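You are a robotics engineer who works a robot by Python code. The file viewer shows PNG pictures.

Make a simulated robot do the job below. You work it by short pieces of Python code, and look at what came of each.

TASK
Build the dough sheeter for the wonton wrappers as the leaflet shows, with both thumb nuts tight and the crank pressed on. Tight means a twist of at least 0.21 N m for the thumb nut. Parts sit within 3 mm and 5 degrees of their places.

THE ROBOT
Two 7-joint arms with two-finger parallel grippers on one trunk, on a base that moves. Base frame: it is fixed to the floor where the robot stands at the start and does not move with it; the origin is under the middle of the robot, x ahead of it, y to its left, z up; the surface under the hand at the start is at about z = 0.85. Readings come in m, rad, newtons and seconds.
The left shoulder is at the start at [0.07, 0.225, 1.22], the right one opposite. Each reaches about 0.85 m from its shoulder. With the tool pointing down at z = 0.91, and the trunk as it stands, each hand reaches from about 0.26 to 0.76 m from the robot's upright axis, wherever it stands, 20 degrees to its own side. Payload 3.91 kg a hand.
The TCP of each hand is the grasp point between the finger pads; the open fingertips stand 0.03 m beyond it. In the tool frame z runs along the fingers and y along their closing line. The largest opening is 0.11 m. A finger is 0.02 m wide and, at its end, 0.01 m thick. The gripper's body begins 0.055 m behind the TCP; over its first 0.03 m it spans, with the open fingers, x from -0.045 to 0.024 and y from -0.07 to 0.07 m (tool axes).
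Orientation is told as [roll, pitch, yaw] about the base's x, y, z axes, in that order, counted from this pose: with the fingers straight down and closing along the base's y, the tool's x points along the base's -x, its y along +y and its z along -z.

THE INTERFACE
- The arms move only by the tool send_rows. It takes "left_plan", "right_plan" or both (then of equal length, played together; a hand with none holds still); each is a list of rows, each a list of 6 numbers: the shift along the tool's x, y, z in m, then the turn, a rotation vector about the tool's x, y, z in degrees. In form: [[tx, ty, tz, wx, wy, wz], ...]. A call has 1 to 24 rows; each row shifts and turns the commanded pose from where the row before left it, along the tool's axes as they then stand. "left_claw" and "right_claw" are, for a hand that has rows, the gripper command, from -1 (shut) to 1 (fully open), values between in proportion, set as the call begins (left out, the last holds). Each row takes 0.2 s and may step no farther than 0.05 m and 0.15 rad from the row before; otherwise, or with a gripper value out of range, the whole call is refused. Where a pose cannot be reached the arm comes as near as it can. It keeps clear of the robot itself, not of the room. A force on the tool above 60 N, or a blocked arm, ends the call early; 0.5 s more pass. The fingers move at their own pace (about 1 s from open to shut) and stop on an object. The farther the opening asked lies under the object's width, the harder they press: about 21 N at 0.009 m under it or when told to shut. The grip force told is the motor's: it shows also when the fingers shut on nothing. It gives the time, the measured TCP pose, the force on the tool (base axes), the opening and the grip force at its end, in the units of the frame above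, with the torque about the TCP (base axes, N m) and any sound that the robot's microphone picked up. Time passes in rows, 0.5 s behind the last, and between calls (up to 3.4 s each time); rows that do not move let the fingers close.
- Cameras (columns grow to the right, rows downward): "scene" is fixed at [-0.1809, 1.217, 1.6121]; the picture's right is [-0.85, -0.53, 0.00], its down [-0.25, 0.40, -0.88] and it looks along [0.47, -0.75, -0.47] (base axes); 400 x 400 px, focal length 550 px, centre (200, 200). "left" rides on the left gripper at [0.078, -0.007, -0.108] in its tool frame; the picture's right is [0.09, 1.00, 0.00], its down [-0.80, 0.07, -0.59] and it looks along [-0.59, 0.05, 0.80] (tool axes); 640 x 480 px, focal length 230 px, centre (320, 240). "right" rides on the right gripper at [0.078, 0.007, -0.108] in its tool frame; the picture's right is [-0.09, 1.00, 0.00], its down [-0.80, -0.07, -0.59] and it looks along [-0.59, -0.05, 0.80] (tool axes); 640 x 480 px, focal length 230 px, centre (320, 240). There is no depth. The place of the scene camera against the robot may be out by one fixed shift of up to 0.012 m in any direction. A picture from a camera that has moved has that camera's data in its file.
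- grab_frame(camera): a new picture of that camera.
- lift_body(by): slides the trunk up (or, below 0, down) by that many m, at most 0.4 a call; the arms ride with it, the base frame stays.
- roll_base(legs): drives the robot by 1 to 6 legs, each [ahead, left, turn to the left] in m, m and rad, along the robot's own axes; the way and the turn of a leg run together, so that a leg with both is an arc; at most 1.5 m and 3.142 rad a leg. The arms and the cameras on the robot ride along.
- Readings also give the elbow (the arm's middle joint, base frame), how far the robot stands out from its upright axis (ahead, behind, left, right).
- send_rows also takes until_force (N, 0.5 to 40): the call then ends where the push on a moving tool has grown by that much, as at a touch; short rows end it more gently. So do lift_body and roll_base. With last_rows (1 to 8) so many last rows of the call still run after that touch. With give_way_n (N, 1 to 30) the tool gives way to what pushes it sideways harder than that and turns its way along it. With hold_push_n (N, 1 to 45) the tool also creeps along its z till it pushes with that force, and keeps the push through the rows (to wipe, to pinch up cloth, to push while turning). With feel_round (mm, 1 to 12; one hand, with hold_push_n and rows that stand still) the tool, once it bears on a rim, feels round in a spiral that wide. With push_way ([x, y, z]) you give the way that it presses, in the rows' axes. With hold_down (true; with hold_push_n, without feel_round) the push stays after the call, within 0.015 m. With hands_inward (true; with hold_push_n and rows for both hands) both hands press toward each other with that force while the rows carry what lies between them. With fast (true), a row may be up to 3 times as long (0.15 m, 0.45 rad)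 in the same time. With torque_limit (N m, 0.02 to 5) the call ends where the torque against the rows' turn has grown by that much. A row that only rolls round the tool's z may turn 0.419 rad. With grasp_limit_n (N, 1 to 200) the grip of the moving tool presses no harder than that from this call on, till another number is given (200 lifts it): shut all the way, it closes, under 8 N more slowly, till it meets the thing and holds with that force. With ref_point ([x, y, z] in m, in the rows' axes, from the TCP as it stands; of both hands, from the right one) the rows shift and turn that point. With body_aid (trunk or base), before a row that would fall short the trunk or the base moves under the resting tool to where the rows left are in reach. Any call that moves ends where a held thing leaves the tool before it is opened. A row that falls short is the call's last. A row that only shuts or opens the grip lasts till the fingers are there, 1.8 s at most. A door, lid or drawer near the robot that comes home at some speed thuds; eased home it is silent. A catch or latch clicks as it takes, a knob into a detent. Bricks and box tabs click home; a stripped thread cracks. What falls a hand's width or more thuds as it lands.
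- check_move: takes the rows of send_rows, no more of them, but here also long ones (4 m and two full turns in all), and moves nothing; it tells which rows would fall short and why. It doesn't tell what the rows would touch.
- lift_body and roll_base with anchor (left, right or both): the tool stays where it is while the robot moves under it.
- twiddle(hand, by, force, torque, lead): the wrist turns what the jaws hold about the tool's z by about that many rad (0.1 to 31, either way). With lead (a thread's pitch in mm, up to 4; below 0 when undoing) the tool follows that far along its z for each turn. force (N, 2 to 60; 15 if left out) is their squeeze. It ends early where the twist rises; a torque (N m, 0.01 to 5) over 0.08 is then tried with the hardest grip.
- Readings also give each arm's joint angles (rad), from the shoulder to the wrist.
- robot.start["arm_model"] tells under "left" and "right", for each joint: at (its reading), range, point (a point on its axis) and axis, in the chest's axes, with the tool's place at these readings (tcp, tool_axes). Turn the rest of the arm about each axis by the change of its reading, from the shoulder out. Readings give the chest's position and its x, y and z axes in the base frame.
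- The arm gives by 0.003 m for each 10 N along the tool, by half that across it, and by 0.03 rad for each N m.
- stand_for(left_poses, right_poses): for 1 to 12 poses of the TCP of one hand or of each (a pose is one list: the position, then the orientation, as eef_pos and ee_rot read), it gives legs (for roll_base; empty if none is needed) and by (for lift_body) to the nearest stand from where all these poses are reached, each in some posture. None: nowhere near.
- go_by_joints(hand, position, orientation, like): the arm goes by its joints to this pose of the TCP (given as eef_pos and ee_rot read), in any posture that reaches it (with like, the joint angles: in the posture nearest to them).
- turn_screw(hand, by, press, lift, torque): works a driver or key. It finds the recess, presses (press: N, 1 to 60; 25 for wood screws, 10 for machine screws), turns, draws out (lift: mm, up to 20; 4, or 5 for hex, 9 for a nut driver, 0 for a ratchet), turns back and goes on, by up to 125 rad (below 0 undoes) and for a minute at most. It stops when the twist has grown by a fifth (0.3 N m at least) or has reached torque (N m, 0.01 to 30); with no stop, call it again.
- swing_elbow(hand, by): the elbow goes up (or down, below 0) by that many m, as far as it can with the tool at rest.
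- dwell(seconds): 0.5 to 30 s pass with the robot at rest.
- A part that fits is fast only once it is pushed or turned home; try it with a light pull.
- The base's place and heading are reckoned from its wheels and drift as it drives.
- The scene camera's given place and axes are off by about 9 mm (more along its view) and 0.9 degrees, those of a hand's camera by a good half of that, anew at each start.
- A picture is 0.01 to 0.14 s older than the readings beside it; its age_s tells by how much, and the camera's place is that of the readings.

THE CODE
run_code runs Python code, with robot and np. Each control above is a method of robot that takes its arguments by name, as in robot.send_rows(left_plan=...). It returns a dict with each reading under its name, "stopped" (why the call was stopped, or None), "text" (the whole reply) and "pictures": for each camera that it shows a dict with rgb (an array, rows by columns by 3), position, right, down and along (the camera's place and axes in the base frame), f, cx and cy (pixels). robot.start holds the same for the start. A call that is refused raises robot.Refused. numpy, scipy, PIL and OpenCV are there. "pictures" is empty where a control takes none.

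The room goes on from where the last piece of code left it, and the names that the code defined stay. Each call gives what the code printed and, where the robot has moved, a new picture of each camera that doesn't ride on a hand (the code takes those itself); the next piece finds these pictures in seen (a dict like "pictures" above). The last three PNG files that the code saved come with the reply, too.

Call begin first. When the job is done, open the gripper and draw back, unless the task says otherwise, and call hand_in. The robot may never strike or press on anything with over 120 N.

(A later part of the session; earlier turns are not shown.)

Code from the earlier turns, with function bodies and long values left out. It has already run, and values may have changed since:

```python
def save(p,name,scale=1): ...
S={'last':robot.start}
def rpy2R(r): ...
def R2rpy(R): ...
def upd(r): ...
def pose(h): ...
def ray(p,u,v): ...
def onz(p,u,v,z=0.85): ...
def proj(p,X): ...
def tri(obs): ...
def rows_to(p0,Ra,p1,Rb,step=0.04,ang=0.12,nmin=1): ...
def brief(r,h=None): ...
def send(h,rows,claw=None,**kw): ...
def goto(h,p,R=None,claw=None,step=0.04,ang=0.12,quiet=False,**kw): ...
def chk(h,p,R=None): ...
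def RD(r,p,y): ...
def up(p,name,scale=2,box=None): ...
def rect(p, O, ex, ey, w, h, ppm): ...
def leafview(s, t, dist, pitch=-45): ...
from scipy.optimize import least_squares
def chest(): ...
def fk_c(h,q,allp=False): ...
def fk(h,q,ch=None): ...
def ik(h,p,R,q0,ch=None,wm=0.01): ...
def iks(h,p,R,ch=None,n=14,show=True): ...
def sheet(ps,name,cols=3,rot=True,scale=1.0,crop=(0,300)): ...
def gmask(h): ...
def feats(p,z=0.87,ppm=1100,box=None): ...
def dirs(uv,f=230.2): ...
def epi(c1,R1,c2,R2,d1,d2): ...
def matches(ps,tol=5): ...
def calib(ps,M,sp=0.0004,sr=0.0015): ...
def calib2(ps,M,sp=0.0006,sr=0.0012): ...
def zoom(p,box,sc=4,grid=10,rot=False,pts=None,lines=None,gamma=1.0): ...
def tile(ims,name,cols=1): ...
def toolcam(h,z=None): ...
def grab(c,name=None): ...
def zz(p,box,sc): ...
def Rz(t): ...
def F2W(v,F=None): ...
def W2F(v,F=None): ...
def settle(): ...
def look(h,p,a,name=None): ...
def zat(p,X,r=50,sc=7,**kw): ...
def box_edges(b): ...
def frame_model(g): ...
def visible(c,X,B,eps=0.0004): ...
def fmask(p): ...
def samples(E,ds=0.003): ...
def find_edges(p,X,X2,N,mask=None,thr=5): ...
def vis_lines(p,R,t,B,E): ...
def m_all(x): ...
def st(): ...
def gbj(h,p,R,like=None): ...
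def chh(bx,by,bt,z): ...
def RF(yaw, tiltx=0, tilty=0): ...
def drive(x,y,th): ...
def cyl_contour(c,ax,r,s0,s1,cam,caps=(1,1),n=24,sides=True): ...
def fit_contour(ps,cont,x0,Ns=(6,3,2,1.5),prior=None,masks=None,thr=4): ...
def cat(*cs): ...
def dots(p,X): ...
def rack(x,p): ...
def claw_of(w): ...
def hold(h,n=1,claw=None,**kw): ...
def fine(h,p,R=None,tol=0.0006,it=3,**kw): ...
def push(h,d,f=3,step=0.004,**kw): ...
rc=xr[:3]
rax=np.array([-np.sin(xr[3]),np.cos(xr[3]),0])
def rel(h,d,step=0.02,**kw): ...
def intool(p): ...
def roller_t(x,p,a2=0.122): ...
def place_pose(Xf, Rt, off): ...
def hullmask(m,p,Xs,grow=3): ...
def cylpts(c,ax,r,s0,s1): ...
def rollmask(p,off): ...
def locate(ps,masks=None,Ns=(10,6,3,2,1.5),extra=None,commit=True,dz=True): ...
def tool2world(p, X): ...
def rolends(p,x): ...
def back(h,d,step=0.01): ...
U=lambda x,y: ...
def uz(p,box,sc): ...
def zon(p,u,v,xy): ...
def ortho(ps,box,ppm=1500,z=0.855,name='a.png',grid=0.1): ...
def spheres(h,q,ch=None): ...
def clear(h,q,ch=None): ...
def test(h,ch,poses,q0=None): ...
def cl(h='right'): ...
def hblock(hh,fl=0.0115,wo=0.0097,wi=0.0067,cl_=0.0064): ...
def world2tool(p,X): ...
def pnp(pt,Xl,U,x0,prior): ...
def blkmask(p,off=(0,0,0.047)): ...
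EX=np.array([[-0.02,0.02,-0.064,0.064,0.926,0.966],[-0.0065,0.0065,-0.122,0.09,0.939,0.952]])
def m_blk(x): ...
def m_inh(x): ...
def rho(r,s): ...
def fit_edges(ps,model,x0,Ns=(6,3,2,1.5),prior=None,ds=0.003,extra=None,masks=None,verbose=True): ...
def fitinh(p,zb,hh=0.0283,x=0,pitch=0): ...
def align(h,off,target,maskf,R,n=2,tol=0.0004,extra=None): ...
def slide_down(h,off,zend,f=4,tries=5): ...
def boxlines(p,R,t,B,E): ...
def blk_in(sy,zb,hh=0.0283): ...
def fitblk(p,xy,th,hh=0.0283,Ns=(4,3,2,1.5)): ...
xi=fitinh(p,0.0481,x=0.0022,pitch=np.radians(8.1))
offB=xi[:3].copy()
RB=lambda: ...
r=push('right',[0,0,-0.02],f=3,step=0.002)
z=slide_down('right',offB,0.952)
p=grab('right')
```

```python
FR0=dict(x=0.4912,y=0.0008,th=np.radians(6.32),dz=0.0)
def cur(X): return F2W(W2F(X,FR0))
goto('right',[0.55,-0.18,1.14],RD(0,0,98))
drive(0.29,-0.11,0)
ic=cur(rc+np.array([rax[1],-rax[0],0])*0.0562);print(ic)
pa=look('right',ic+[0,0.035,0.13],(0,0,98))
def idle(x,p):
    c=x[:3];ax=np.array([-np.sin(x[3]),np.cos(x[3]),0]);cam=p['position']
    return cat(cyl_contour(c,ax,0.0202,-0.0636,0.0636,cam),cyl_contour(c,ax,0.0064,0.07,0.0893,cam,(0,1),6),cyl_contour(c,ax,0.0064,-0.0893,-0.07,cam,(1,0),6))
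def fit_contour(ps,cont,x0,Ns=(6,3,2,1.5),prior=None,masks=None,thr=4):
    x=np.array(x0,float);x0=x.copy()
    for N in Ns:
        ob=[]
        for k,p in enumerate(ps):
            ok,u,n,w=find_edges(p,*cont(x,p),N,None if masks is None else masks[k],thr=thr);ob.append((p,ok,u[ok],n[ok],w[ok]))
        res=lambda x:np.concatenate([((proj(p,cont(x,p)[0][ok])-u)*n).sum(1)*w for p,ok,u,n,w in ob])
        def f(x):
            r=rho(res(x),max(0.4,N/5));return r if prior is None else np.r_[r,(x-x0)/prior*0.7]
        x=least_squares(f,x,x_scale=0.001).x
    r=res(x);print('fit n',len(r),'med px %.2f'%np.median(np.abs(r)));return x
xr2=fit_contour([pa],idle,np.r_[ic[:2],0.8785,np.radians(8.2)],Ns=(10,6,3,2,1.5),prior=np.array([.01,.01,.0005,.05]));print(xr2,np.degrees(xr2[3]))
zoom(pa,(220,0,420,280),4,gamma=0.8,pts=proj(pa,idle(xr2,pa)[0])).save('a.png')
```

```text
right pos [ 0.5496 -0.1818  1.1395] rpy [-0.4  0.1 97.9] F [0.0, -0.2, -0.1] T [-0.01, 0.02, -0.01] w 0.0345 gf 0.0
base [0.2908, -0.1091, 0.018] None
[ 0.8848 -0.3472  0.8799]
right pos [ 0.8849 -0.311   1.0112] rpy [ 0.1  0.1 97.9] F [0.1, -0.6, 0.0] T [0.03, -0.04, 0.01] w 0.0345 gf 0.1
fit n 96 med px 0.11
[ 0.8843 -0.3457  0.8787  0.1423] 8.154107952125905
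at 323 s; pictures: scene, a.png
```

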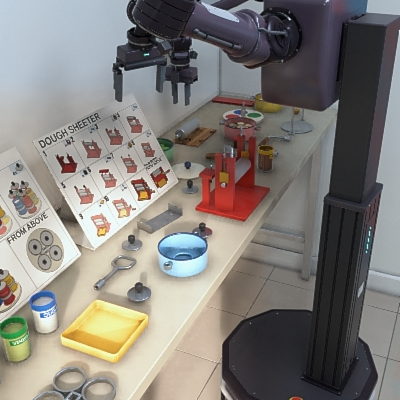

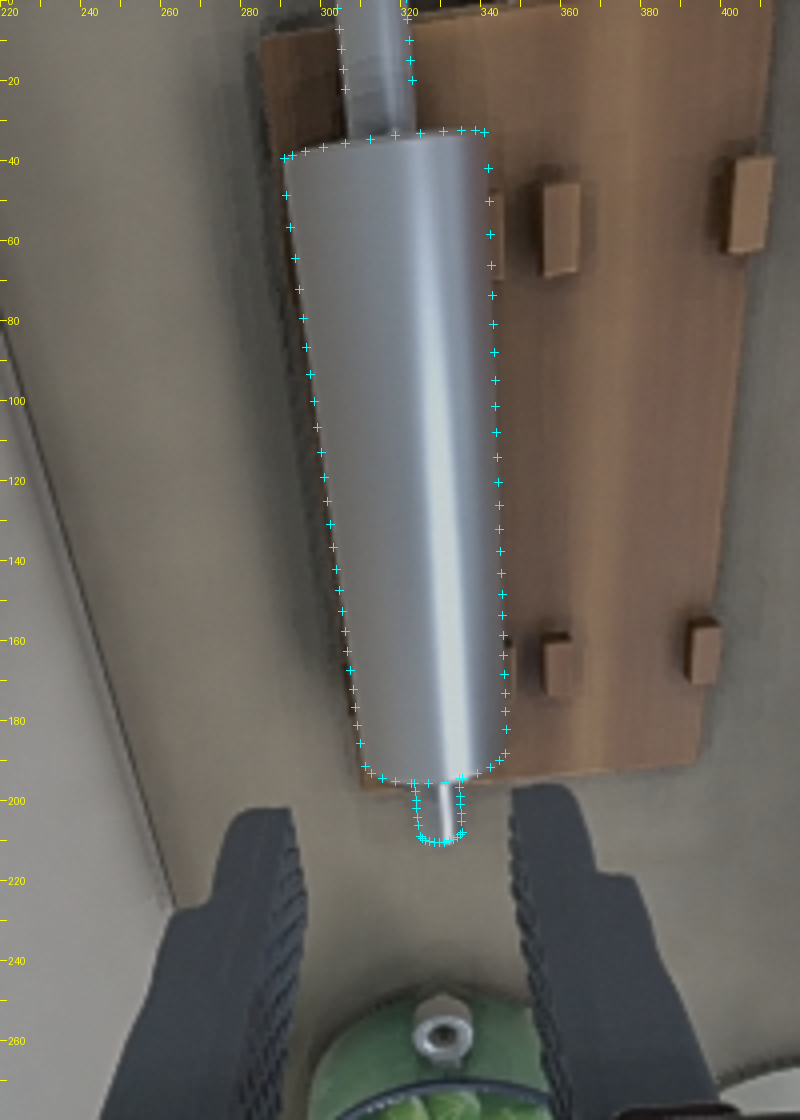

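```python
g=xr2[:3].copy();Rg=RD(0,0,90+np.degrees(xr2[3]))
hold('right',3,claw_of(0.052))
fine('right',g+[0,0,0.056],Rg,step=0.02)
r=push('right',g+[0,0,0.0205]-pose('right')[0],f=4)
assert not r['stopped']
upd(robot.dwell(seconds=0.5));pb=grab('right')
xr3=fit_contour([pb],idle,xr2,Ns=(4,2,1.5),prior=np.array([.003,.003,.0002,.02]));print(xr3,world2tool(pb,xr3[:3]))
r=hold('right',6,-1);brief(r,'right')
rel('right',[0,0,0.02],step=0.005)
rel('right',[-0.02,0,0.10],step=0.015)
upd(robot.dwell(seconds=0.5));p=grab('right','hold2');pt=intool(p)
def roller_t2(x,p): return roller_t(x,p,0.0893)
xt=fit_contour([pt],roller_t2,np.r_[world2tool(pb,xr3[:3])*[1,0,1],0,0],Ns=(4,2,1.5),prior=np.array([.002,.0005,.0005,.01,.01]));print(xt[:3],np.degrees(xt[3:]))
zoom(p,(200,0,440,280),4,gamma=0.8,pts=proj(pt,roller_t2(xt,pt)[0])).save('a.png')
```

```text
right pos [ 0.8832 -0.3451  0.9358] rpy [ 0.1  0.1 98. ] F [0.8, 0.3, -0.1] T [0.01, 0.02, -0.01] w 0.0523 gf 0.1
right pos [ 0.8847 -0.3462  0.8983] rpy [ 0.1  0.1 98. ] F [0.4, -0.5, 0.4] T [-0.01, 0.01, 0.02] w 0.0523 gf 0.0
fit n 72 med px 0.15
[ 0.8845 -0.3459  0.8787  0.1448] [-0.0005 -0.0002  0.02  ]
right pos [ 0.8848 -0.3462  0.8987] rpy [-0.1  0.1 98.4] F [1.4, -0.5, 0.5] T [0.04, 0.03, 0.01] w 0.0394 gf 21.1
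right pos [ 0.8821 -0.3469  0.9184] rpy [ 0.1  0.2 98.4] F [0.4, 0.2, -6.4] T [-0.02, -0.01, -0.02] w 0.0394 gf 20.9
right pos [ 0.8633 -0.346   1.0188] rpy [-0.1  0.2 98.4] F [0.7, -0.2, -5.6] T [-0.02, 0.01, 0.01] w 0.0394 gf 20.9
fit n 66 med px 0.13
[-0.0005 -0.0001  0.02  ] [0.0605 0.2104]
at 337 s; pictures: scene, a.png
```

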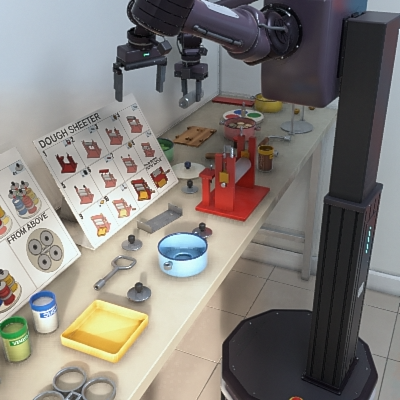

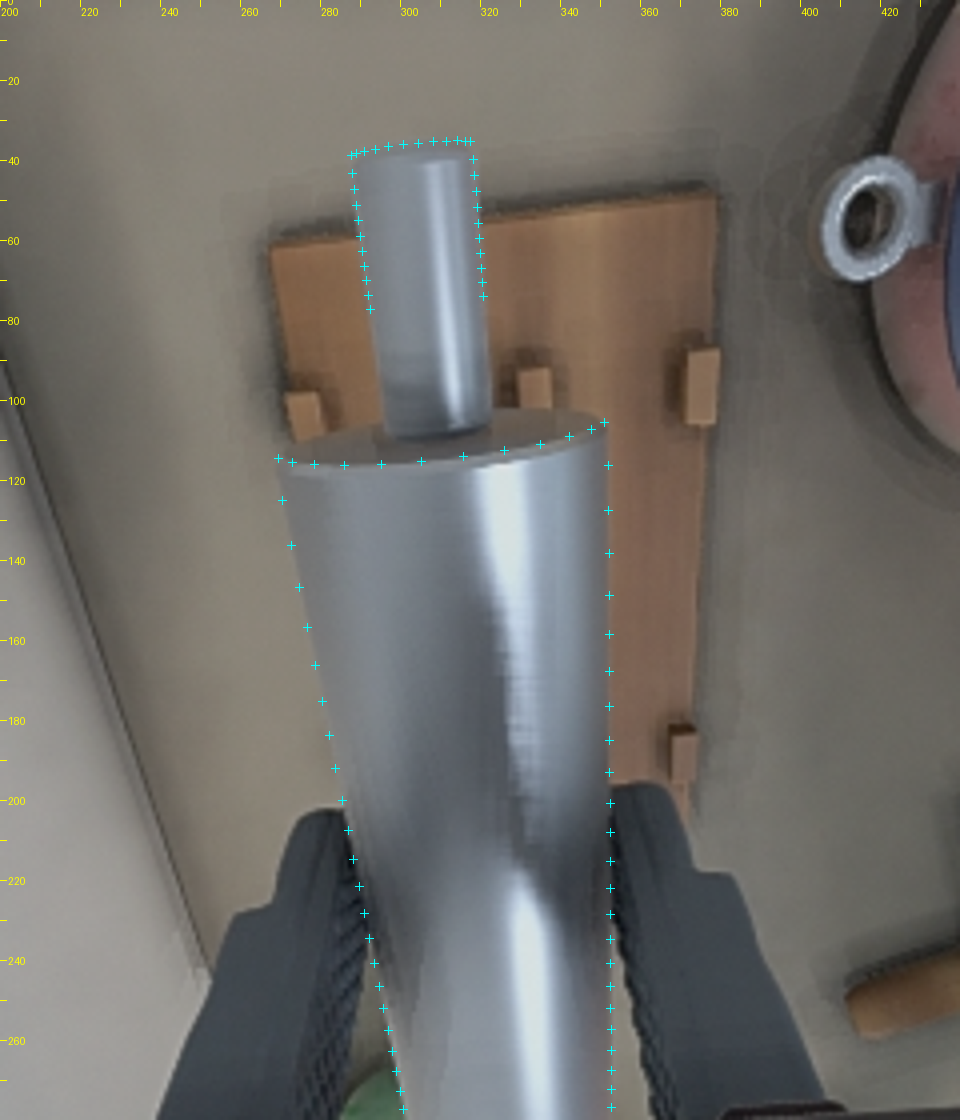

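```python
offR=xt[:3].copy();RR=lambda:RF(90,0,-22)
goto('right',[0.81,-0.35,1.14],RD(0,0,97),step=0.025)
drive(0.02,0.05,0)
goto('right',place_pose([0,0,1.10],RR(),offR),RR(),step=0.025)
upd(robot.dwell(seconds=0.5));p=grab('right')
rm=lambda p:rollmask(p,offR)
EX=np.vstack([EX,[[-0.012,0.012,-0.087,-0.065,0.952,0.981],[-0.012,0.012,0.065,0.087,0.952,0.981]]])
M=locate([p],[rm(p)],extra=EX)
zoom(p,(160,0,560,280),3,gamma=0.8,lines=vis_lines(p,*M),grid=20).save('a.png')
goto('right',place_pose([0,0,1.065],RR(),offR),RR(),step=0.015)
p,M=align('right',offR,[0,0,1.065],rm,RR,n=1)
r=push('right',[0,0,-0.027],f=3)
p,M=align('right',offR,[-0.0003,0,1.038],rm,RR,n=1)
print(rolends(p,xt))
zoom(p,(160,0,560,280),3,gamma=0.8,lines=vis_lines(p,*M),grid=20).save('b.png')
```

```text
right pos [ 0.8103 -0.3513  1.141 ] rpy [ 0.2 -0.2 96.9] F [0.0, -1.1, -5.3] T [0.0, 0.01, 0.0] w 0.0394 gf 21.2
base [0.0178, 0.0534, 0.005] None
right pos [0.476  0.0048 1.1202] rpy [-21.9  -0.2  96.9] F [-0.5, -0.2, -5.6] T [0.0, 0.03, -0.01] w 0.0394 gf 20.9
fit n 430 med px 0.24
frame [0.4803 0.0057] th 6.96 dz 0.0007 change mm [-2.6  1.  -0.3] deg 0.04
right pos [0.4746 0.0032 1.0827] rpy [-21.9   0.3  96.9] F [-0.1, -0.2, -5.8] T [-0.01, 0.03, 0.02] w 0.0394 gf 20.9
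fit n 385 med px 0.27
frame [0.4811 0.0062] th 7.09 dz -0.0007 change mm [ 0.8  0.5 -1.5] deg 0.13
  part at [ 0.0005 -0.0013  1.0656] err mm [-0.5  1.3 -0.6] rot err [ 0.29 -0.02  0.15]
fit n 372 med px 0.25
frame [0.4797 0.0063] th 7.01 dz -0.0008 change mm [-1.4  0.1 -0.1] deg -0.08
  part at [0.0004 0.0003 1.065 ] err mm [-0.4 -0.3  0. ] rot err [0.13 0.36 0.01]
right pos [0.4727 0.0039 1.0539] rpy [-22.3   0.2  97. ] F [-0.3, 0.1, -5.4] T [0.01, 0.05, -0.01] w 0.0394 gf 20.9
fit n 338 med px 0.25
frame [0.4805 0.0052] th 7.07 dz -0.0003 change mm [ 0.8 -1.1  0.5] deg 0.07
  part at [0.0002 0.0001 1.0371] err mm [-0.5 -0.1  0.9] rot err [0.13 0.36 0.07]
fit n 339 med px 0.22
frame [0.4807 0.006 ] th 7.10 dz 0.0004 change mm [0.2 0.8 0.7] deg 0.02
  part at [-0.0004  0.0001  1.0381] err mm [ 0.1 -0.1 -0.1] rot err [-0.23 -0.03  0.04]
[[-0.0008 -0.0759  1.0377]
 [-0.0004  0.0001  1.0381]
 [ 0.      0.0761  1.0385]]
at 351 s; pictures: scene, a.png, b.png
```

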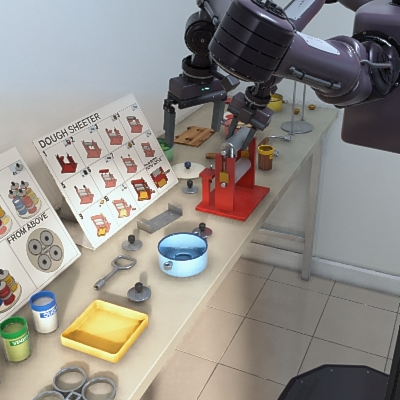

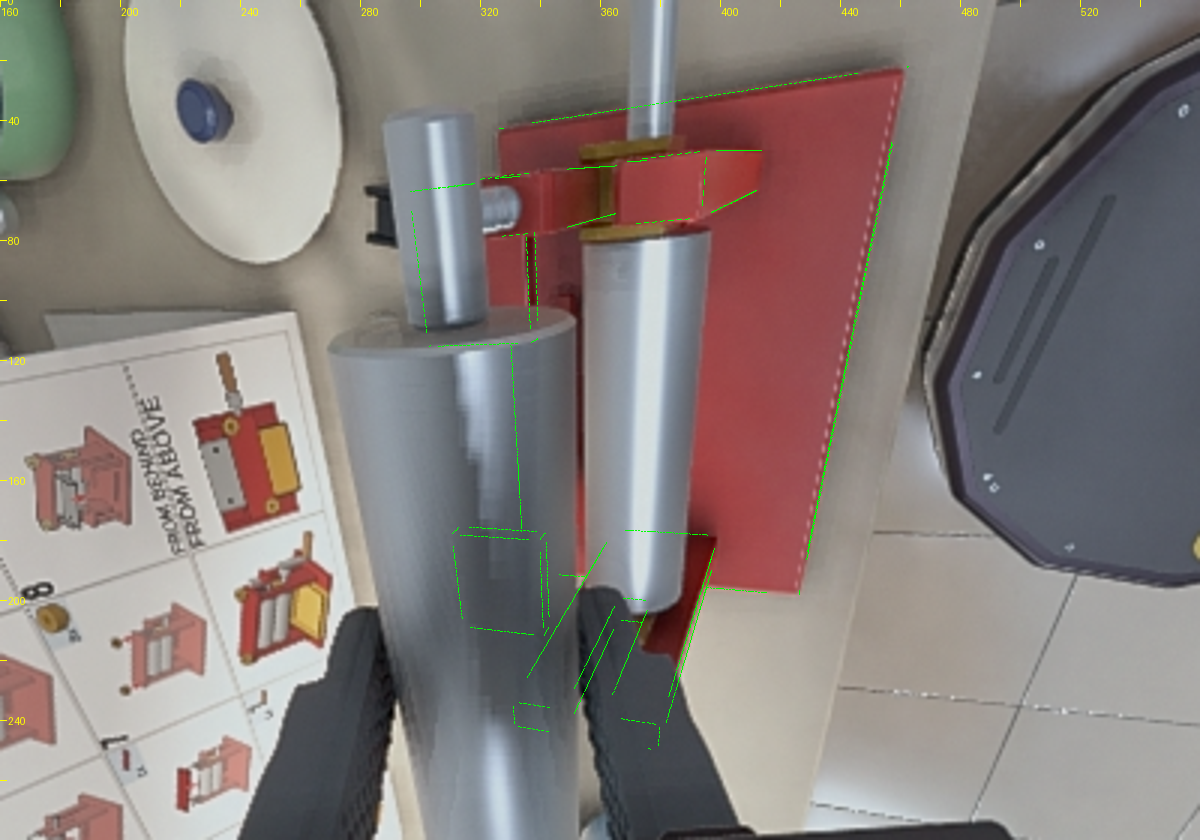

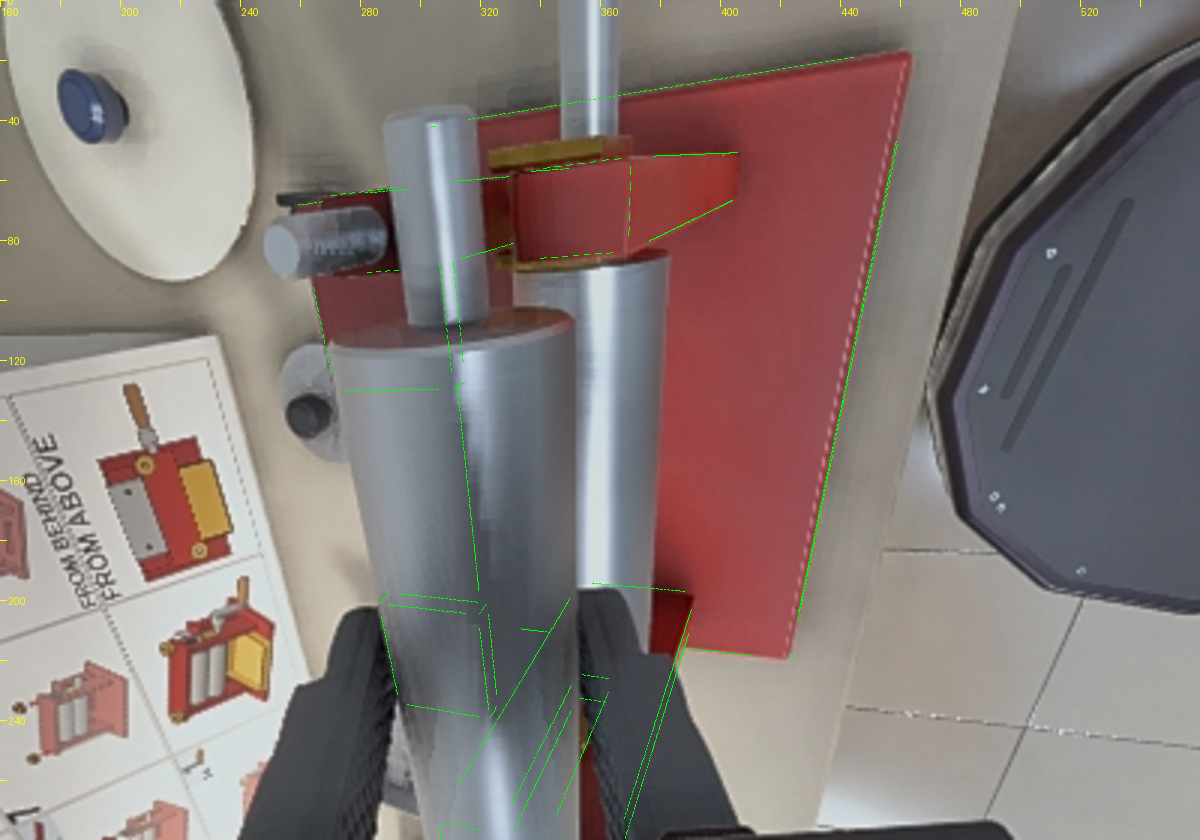

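```python
r=push('right',[0,0,-0.056],f=5,step=0.003)
upd(robot.dwell(seconds=0.5));brief(S['last'],'right')
p=grab('right');M=locate([p],[rm(p)],Ns=(3,2,1.5),extra=EX,commit=False);print(rolends(p,xt))
zoom(p,(160,0,560,280),3,gamma=0.8,lines=vis_lines(p,*M),grid=20).save('a.png')
```

```text
right pos [0.4747 0.0045 1.0377] rpy [-22.   -0.2  97.1] F [2.1, 0.4, -4.6] T [-0.06, -0.03, 0.16] w 0.0394 gf 20.7
STOPPED: stopped in row 9 (right hand): the force on the tool changed by as much as was asked; the commanded pose now lies on the row's line, as far along as the tool got
right pos [0.4747 0.0045 1.0376] rpy [-22.   -0.2  97.1] F [2.7, 1.2, -5.0] T [-0.02, 0.0, 0.06] w 0.0394 gf 20.9
fit n 261 med px 0.14
frame [0.4813 0.0065] th 7.13 dz 0.0003 change mm [ 0.7  0.4 -0.1] deg 0.03
[[ 0.0004 -0.0762  1.0185]
 [ 0.0009 -0.0002  1.0187]
 [ 0.0013  0.0758  1.0189]]
at 354 s; pictures: scene, a.png
```

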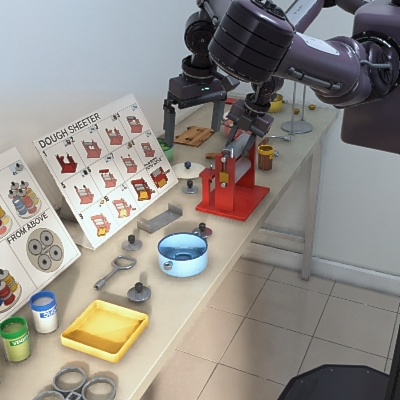

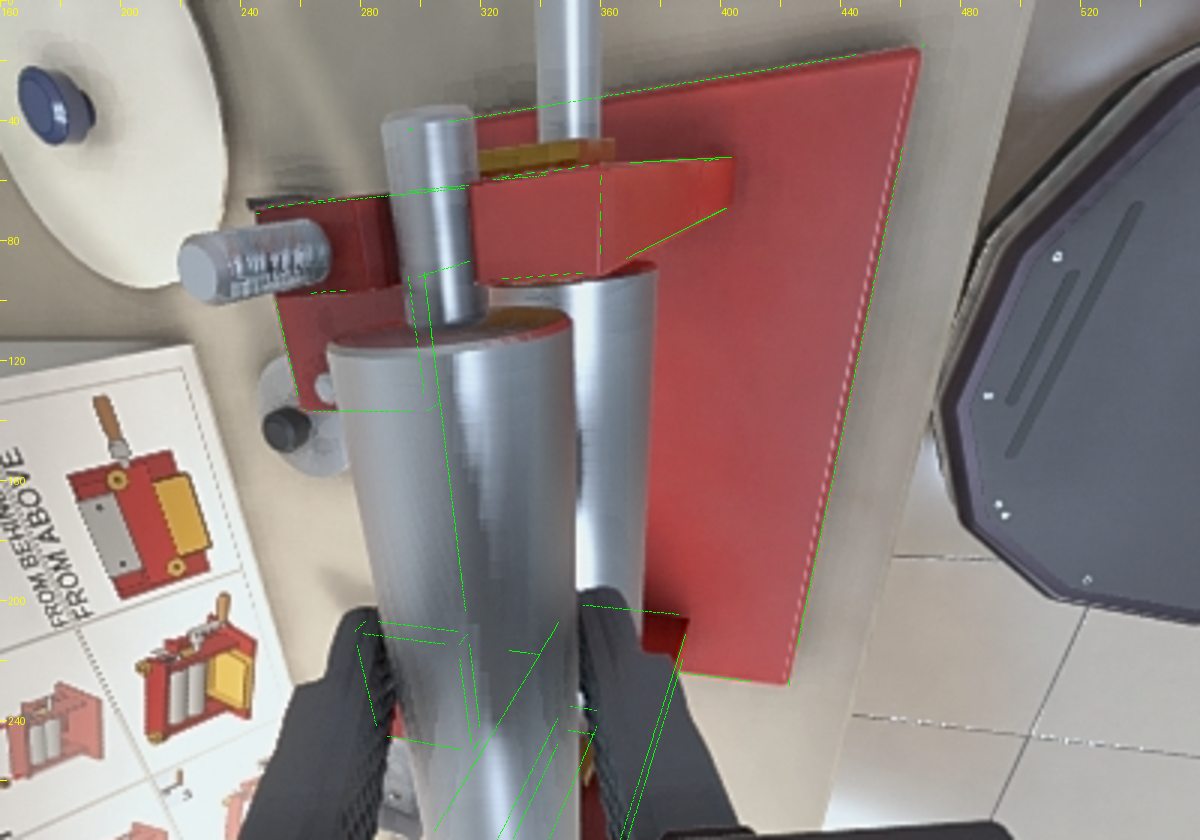

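```python
z=slide_down('right',offR,0.9867,f=5)
p=grab('right');M=locate([p],[rm(p)],Ns=(3,2,1.5),extra=EX,commit=False);print(rolends(p,xt))
zoom(p,(160,0,560,280),3,gamma=0.8,grid=20).save('a.png')
```

```text
right pos [0.4739 0.0046 1.0045] rpy [-21.8   0.1  97. ] F [-0.6, 0.7, -4.9] T [-0.09, 0.02, -0.03] w 0.0394 gf 20.7
STOPPED: stopped in row 13 (right hand): the force on the tool changed by as much as was asked; the commanded pose now lies on the row's line, as far along as the tool got
  z 0.9856 [0.3, 1.4, -4.3]
fit n 251 med px 0.12
frame [0.4812 0.0064] th 7.12 dz 0.0002 change mm [ 0.5  0.3 -0.1] deg 0.02
[[ 0.0004 -0.0756  0.9866]
 [ 0.0009  0.0004  0.9867]
 [ 0.0013  0.0764  0.9869]]
at 358 s; pictures: scene, a.png
```

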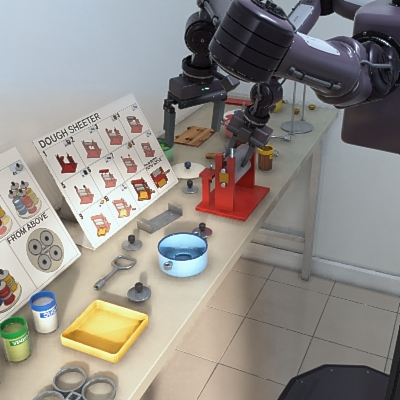

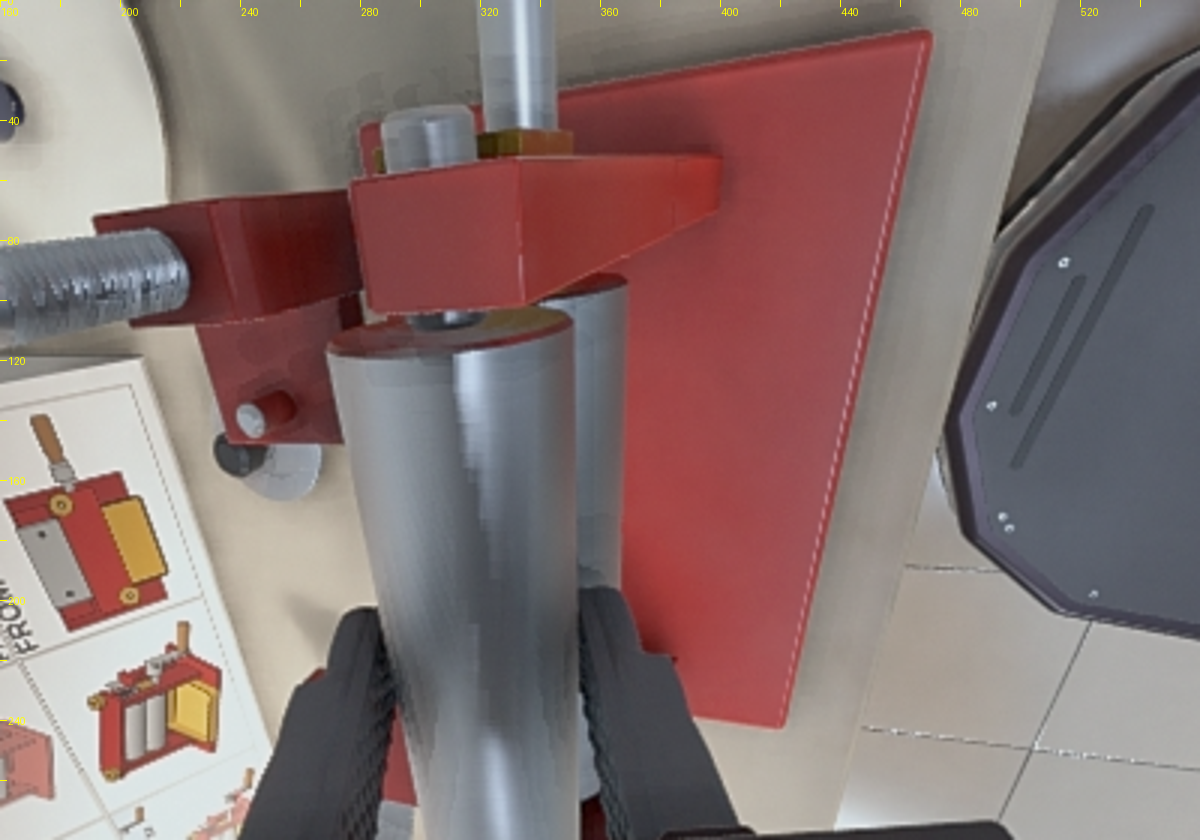

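```python
rel('right',[0,0,-0.001])
brief(hold('right',4,claw_of(0.056)),'right')
back('right',0.05);rel('right',[0,0,0.07])
goto('right',[0.54,-0.17,1.13],RD(0,0,25))
pa=look('right',cur([0.615,-0.20,0.99]),(0,0,24))
c1=cur([0.600,-0.2086,0.884]);c2=cur([0.625,-0.058,0.884])
def fitblk(p,xy,th,hh=0.0283,Ns=(4,3,2,1.5),sh=0.0001):
    x=fit_edges([p] if isinstance(p,dict) else p,m_blk,np.r_[xy,np.radians(th),hh,0.0118,0.0104,0.852],Ns=Ns,prior=np.array([.003,.003,.1,sh,.0001,.0001,.0002]),ds=0.001);print(x,np.degrees(x[2]));return x
k1=fitblk(pa,c1[:2],24,0.032,Ns=(6,4,3,2,1.5),sh=0.002)
k2=fitblk(pa,c2[:2],0,0.032,Ns=(6,4,3,2,1.5),sh=0.0002)
tile([zat(pa,c1,r=35,sc=10,gamma=0.5,lines=vis_lines(pa,*m_blk(k1))),zat(pa,c2,r=35,sc=10,gamma=0.5,lines=vis_lines(pa,*m_blk(k2)))],'a.png',2)
```

```text
right pos [0.4738 0.0046 1.0045] rpy [-21.8   0.1  97. ] F [0.8, 0.9, -4.7] T [-0.15, 0.01, 0.0] w 0.0394 gf 21.4
right pos [0.4746 0.0055 1.0043] rpy [-21.8   0.1  97. ] F [-0.3, -0.3, -0.6] T [-0.04, 0.03, -0.02] w 0.0558 gf 0.1
right pos [0.4551 0.0015 1.0499] rpy [-21.8   0.1  96.9] F [-0.3, -0.3, 0.4] T [0.02, -0.01, -0.01] w 0.0558 gf 0.1
right pos [0.4545 0.002  1.1203] rpy [-21.8   0.1  97. ] F [0.3, -0.5, 0.2] T [0.01, 0.03, -0.05] w 0.0558 gf 0.1
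right pos [ 0.54   -0.1699  1.1282] rpy [ 0.1  0.1 24.9] F [-0.5, 0.3, -0.1] T [0.01, -0.05, 0.02] w 0.0558 gf 0.0
right pos [ 0.6106 -0.1913  0.9895] rpy [ 0.1  0.1 24.3] F [-0.6, -0.3, -0.4] T [0.02, 0.01, 0.01] w 0.0558 gf 0.0
fit n 387 med px 0.20
[ 0.5923 -0.2013  0.4639  0.0313  0.0118  0.0104  0.852 ] 26.579766041375358
fit n 314 med px 0.27
[ 0.6147 -0.0537 -0.0857  0.0319  0.0118  0.0104  0.852 ] -4.908795493927034
box (281, 113, 351, 183) sc 10
box (406, 180, 476, 250) sc 10
at 367 s; pictures: scene, a.png
```

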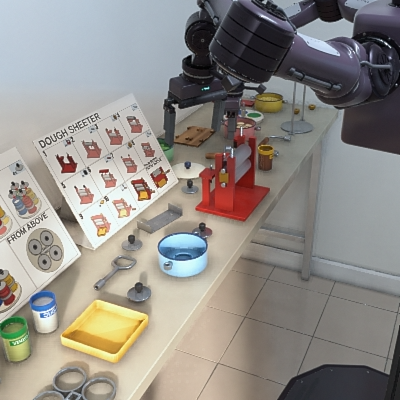

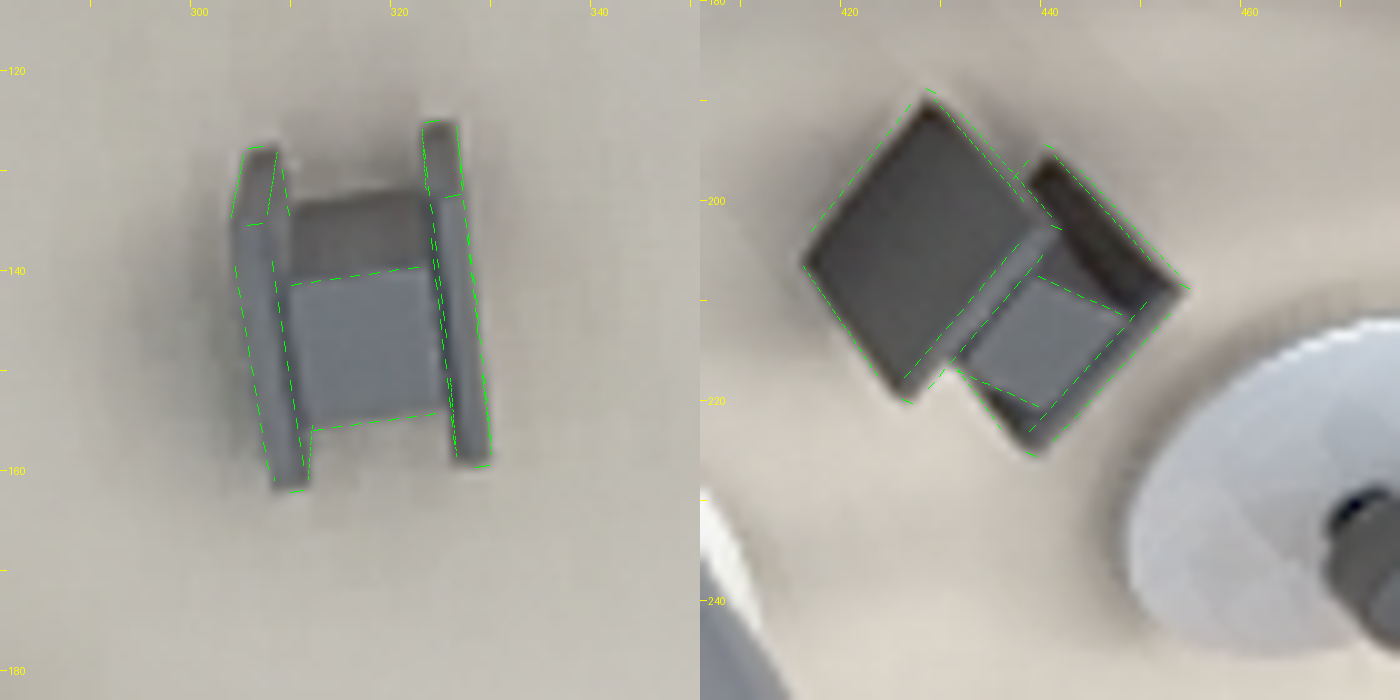

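```python
HB=0.032
def pickblk(k,hh,pitch=0,hover=0.025):
    Rg=RD(0,pitch,np.degrees(k[2]));G=np.r_[k[:2],0.852+hh-0.011]-Rg[:,2]*0.03
    hold('right',3,claw_of(0.038))
    fine('right',G+[0,0,hover],Rg,step=0.015)
    r=push('right',G-pose('right')[0],f=3,step=0.003)
    assert not r['stopped']
    upd(robot.dwell(seconds=0.5));p=grab('right');k=fitblk(p,k[:2],np.degrees(k[2]),hh,Ns=(3,2,1.5))
    t=world2tool(p,[[k[0],k[1],0.852+hh],[k[0],k[1],0.852]]);print(t)
    assert abs(t[0,1])<0.004
    send('right',[[0,float(t[0,1]),0,0,0,0]])
    r=hold('right',6,-1);brief(r,'right')
    rel('right',[0,0,0.03],step=0.01)
    upd(robot.dwell(seconds=0.5));p=grab('right')
    xi=fitinh(p,t[1,2],hh,x=t[1,0],pitch=np.radians(-pitch))
    zoom(p,(260,160,380,250),8,gamma=0.5,lines=vis_lines(intool(p),*m_inh(xi))).save('a.png')
    return xi
xi=pickblk(k1,HB)
```

```text
right pos [ 0.5909 -0.2003  0.9269] rpy [ 0.2 -0.2 26.9] F [0.2, -0.3, 0.1] T [0.0, 0.01, 0.0] w 0.0376 gf 0.1
right pos [ 0.5931 -0.2003  0.9035] rpy [ 0.2 -0.2 26.9] F [-0.3, 0.3, 0.5] T [0.0, -0.02, -0.03] w 0.0376 gf 0.0
fit n 335 med px 0.25
[ 0.5923 -0.2015  0.4639  0.032   0.0118  0.0103  0.852 ] 26.57860184122208
[[0.001  0.0004 0.0204]
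 [0.0011 0.0004 0.0524]]
right pos [ 0.5923 -0.2004  0.9039] rpy [ 0.2 -0.1 26.9] F [0.5, -0.1, 0.5] T [0.0, 0.02, 0.0] w 0.0201 gf 20.8
right pos [ 0.5919 -0.2012  0.9342] rpy [ 0.2 -0.2 26.9] F [0.4, 0.0, -0.1] T [0.0, -0.01, -0.04] w 0.0201 gf 20.8
fit n 332 med px 0.22
[ 0.0014 -0.0001  0.0524] [ 0.0778 -0.6911  0.014 ] [0.032  0.0118 0.0103]
at 378 s; pictures: scene, a.png
```

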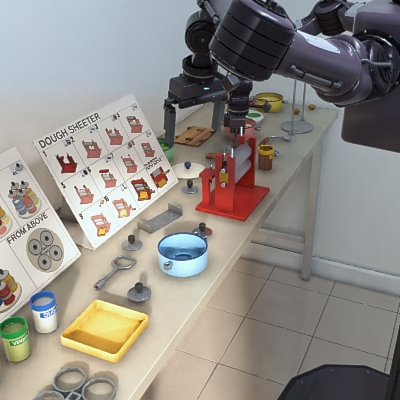

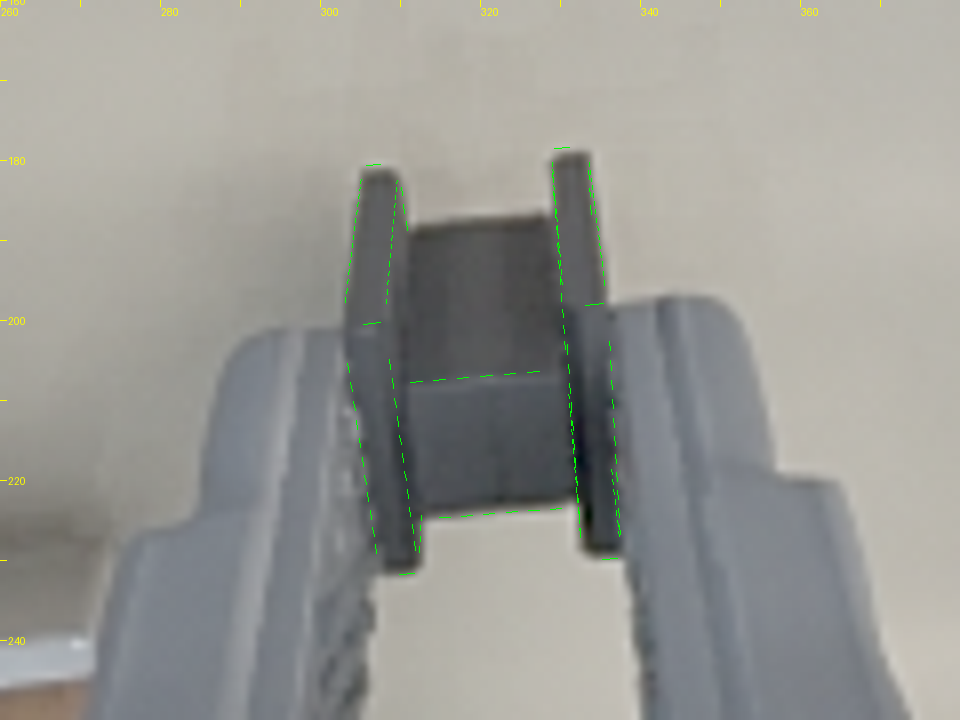

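```python
offB=xi[:3].copy();RB=lambda:RF(0)
def blkmask(p):
    m=fmask(p);return hullmask(m,toolcam(p['hand']),np.array([[x,y,z] for x in(-.02,.02) for y in(-.014,.014) for z in(0.015,0.056)]))
EX=np.vstack([EX,[[-0.02,0.02,-0.064,0.064,0.967,1.007],[-0.0065,0.0065,-0.09,0.09,0.98,0.993]]])
goto('right',[0.59,-0.2,1.14],None,step=0.03)
drive(0.07,0.11,0)
goto('right',place_pose([0.02,0.03,1.085],RB(),offB),RB(),step=0.03)
upd(robot.dwell(seconds=0.5));p=grab('right');M=locate([p],[blkmask(p)],extra=EX)
goto('right',place_pose([0,0.076,1.072],RB(),offB),RB(),step=0.02);print(S['last']['right_joint angles'])
p,M=align('right',offB,[0,0.076,1.072],blkmask,RB,n=1)
r=push('right',[0,0,-0.040],f=3)
p,M=align('right',offB,[-0.0003,0.076,1.032],blkmask,RB)
zoom(p,(230,110,390,250),7,gamma=0.7,grid=10).save('a.png')
```

```text
right pos [ 0.5914 -0.198   1.1381] rpy [ 0.2 -0.1 26.9] F [0.8, 0.0, 0.0] T [0.0, 0.01, 0.02] w 0.0201 gf 21.4
base [0.0719, 0.1099, -0.002] None
right pos [0.4958 0.0356 1.1382] rpy [ 0.2 -0.2  7. ] F [0.0, -0.7, 0.2] T [0.02, -0.01, -0.03] w 0.0201 gf 20.9
fit n 639 med px 0.11
frame [0.4822 0.0056] th 7.01 dz 0.0003 change mm [ 1.5 -0.5 -0.1] deg -0.09
right pos [0.474  0.0803 1.1242] rpy [0.  0.1 7. ] F [-0.9, -0.3, -0.4] T [-0.01, -0.01, 0.02] w 0.0201 gf 21.5
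[1.95, 0.351, -1.812, 1.932, -1.344, 0.29, 3.019]
fit n 585 med px 0.15
frame [0.4817 0.0068] th 6.98 dz -0.0003 change mm [-0.4  1.2 -0.6] deg -0.03
  part at [0.0005 0.0749 1.0719] err mm [-0.5  1.1  0.1] rot err [ 0.01 -0.06 -0.07]
fit n 585 med px 0.14
frame [0.4816 0.0058] th 6.90 dz -0.0011 change mm [-0.1 -1.  -0.9] deg -0.08
  part at [-0.0002  0.0767  1.0718] err mm [ 0.2 -0.7  0.2] rot err [ 0.01 -0.06 -0.15]
right pos [0.4726 0.0825 1.0837] rpy [0.  0.1 7. ] F [-0.8, -0.3, 0.5] T [0.0, 0.0, 0.03] w 0.0201 gf 21.1
fit n 558 med px 0.16
frame [0.4819 0.0055] th 6.84 dz -0.0004 change mm [ 0.3 -0.2  0.7] deg -0.06
  part at [-0.0013  0.077   1.0328] err mm [ 1.  -1.  -0.8] rot err [ 0.01 -0.06 -0.21]
fit n 559 med px 0.14
frame [0.4817 0.0057] th 6.93 dz -0.0006 change mm [-0.2  0.2 -0.1] deg 0.09
  part at [0.0009 0.0761 1.0312] err mm [-1.2 -0.1  0.8] rot err [ 0.01 -0.06 -0.12]
fit n 549 med px 0.14
frame [0.4816 0.0057] th 7.02 dz -0.0012 change mm [-0.1 -0.  -0.6] deg 0.09
  part at [-0.0008  0.0756  1.0321] err mm [ 0.5  0.4 -0.1] rot err [ 0.01 -0.06 -0.02]
at 393 s; pictures: scene, a.png
```

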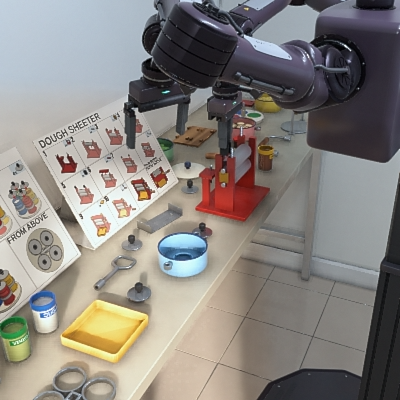

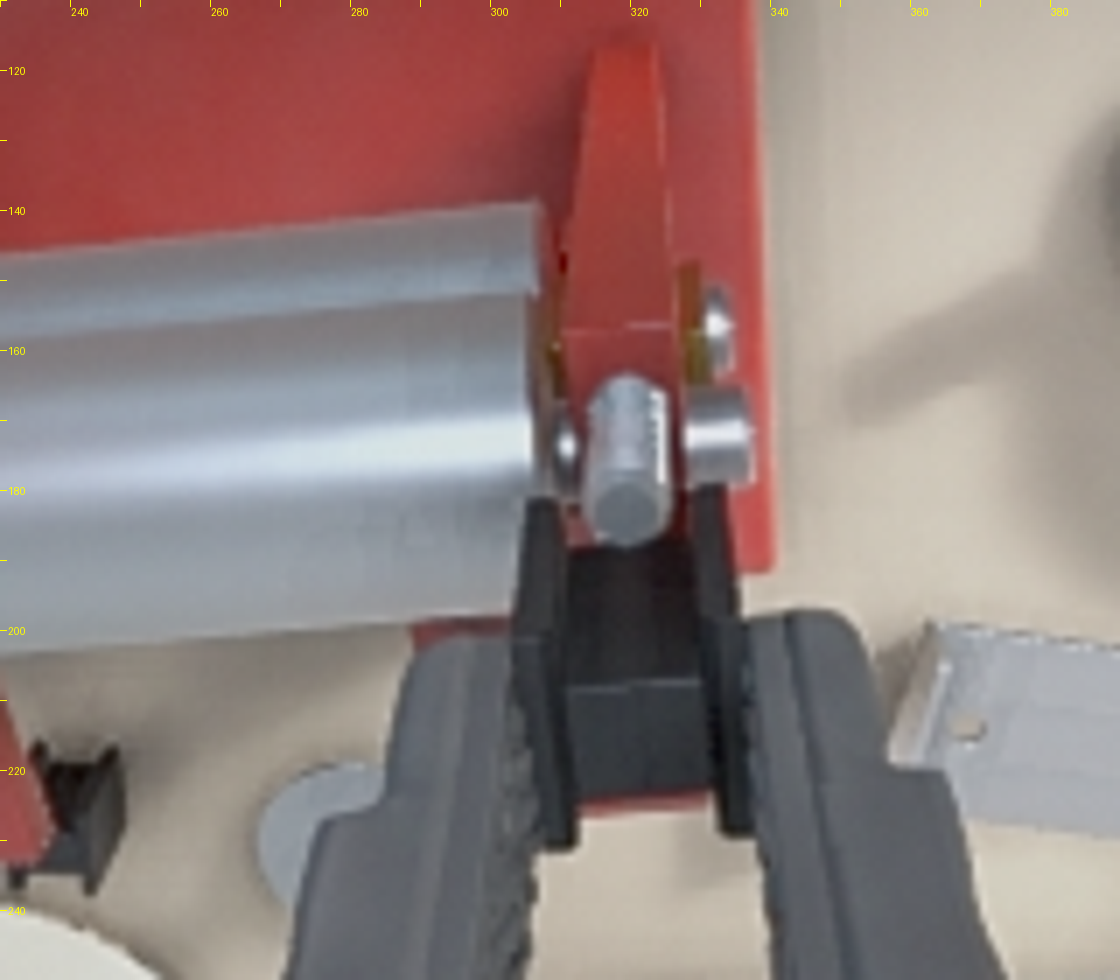

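```python
r=push('right',[0,0,-0.016],f=3,step=0.002)
z=slide_down('right',offB,0.993)
p=grab('right');zoom(p,(230,130,410,280),6,gamma=0.7,grid=10).save('a.png')
if z<0.996:
    hold('right',4,claw_of(0.034));rel('right',[0,0,0.08],step=0.02)
    upd(robot.dwell(seconds=0.5));p=grab('right');zoom(p,(230,90,410,240),6,gamma=0.7,grid=10).save('b.png')
test('right',chest(),[(np.r_[k2[:2],0.873]-RD(0,15,-5)[:,2]*0.03,RD(0,15,-5)),(np.r_[k2[:2],1.05]-RD(0,15,-5)[:,2]*0.03,RD(0,15,-5)),(F2W([0.01,-0.076,1.125]),RF(0,0,15)),(F2W([0.01,-0.076,1.045]),RF(0,0,15))])
```

```text
right pos [0.4721 0.0817 1.0677] rpy [0.  0.1 7. ] F [0.1, 0.3, 0.2] T [-0.01, -0.01, -0.02] w 0.0201 gf 21.6
right pos [0.4737 0.0814 1.0466] rpy [-0.1  0.1  7. ] F [0.0, -0.3, 1.0] T [0.01, 0.0, 0.02] w 0.0201 gf 20.9
STOPPED: stopped in row 10 (right hand): the force on the tool changed by as much as was asked; the commanded pose now lies on the row's line, as far along as the tool got
  z 0.9954 [0.1, -0.1, 1.3]
right pos [0.4717 0.0829 1.0464] rpy [0.  0.2 7. ] F [-1.2, 0.2, -1.0] T [-0.03, 0.06, -0.01] w 0.0201 gf 20.8
STOPPED: stopped in row 3 (right hand): the force on the tool changed by as much as was asked; the commanded pose now lies on the row's line, as far along as the tool got
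  z 0.9953 [-0.8, 0.1, -0.3]
right pos [0.4741 0.0835 1.1258] rpy [-0.1  0.2  7. ] F [-0.6, 0.2, 0.1] T [0.0, 0.0, -0.04] w 0.0343 gf 0.0
    [ 0.622 -0.054  0.902] err 0.000 m 0.23 [ 1.42  0.12 -2.19  0.68 -1.24  0.56  2.27] el [ 0.43 -0.13  1.28] side 0.742(8) back 0.224(17) rod 0.432(8)
    [ 0.622 -0.054  1.079] err 0.000 m 0.20 [ 1.92  0.22 -2.35  1.12 -1.26  0.81  2.45] el [ 0.42 -0.16  1.43] side 0.712(8) back 0.227(26) rod 0.450(42)
    [ 0.501 -0.069  1.124] err 0.000 m 0.22 [ 2.2   0.52 -2.28  1.8  -1.24  0.66  2.56] el [ 0.36 -0.25  1.49] side 0.635(8) back 0.349(26) rod 0.446(36)
    [ 0.501 -0.069  1.044] err 0.000 m 0.24 [ 1.95  0.54 -2.22  1.75 -1.23  0.46  2.55] el [ 0.39 -0.25  1.43] side 0.625(8) back 0.349(26) rod 0.432(42)
at 403 s; pictures: scene, a.png, b.png
```

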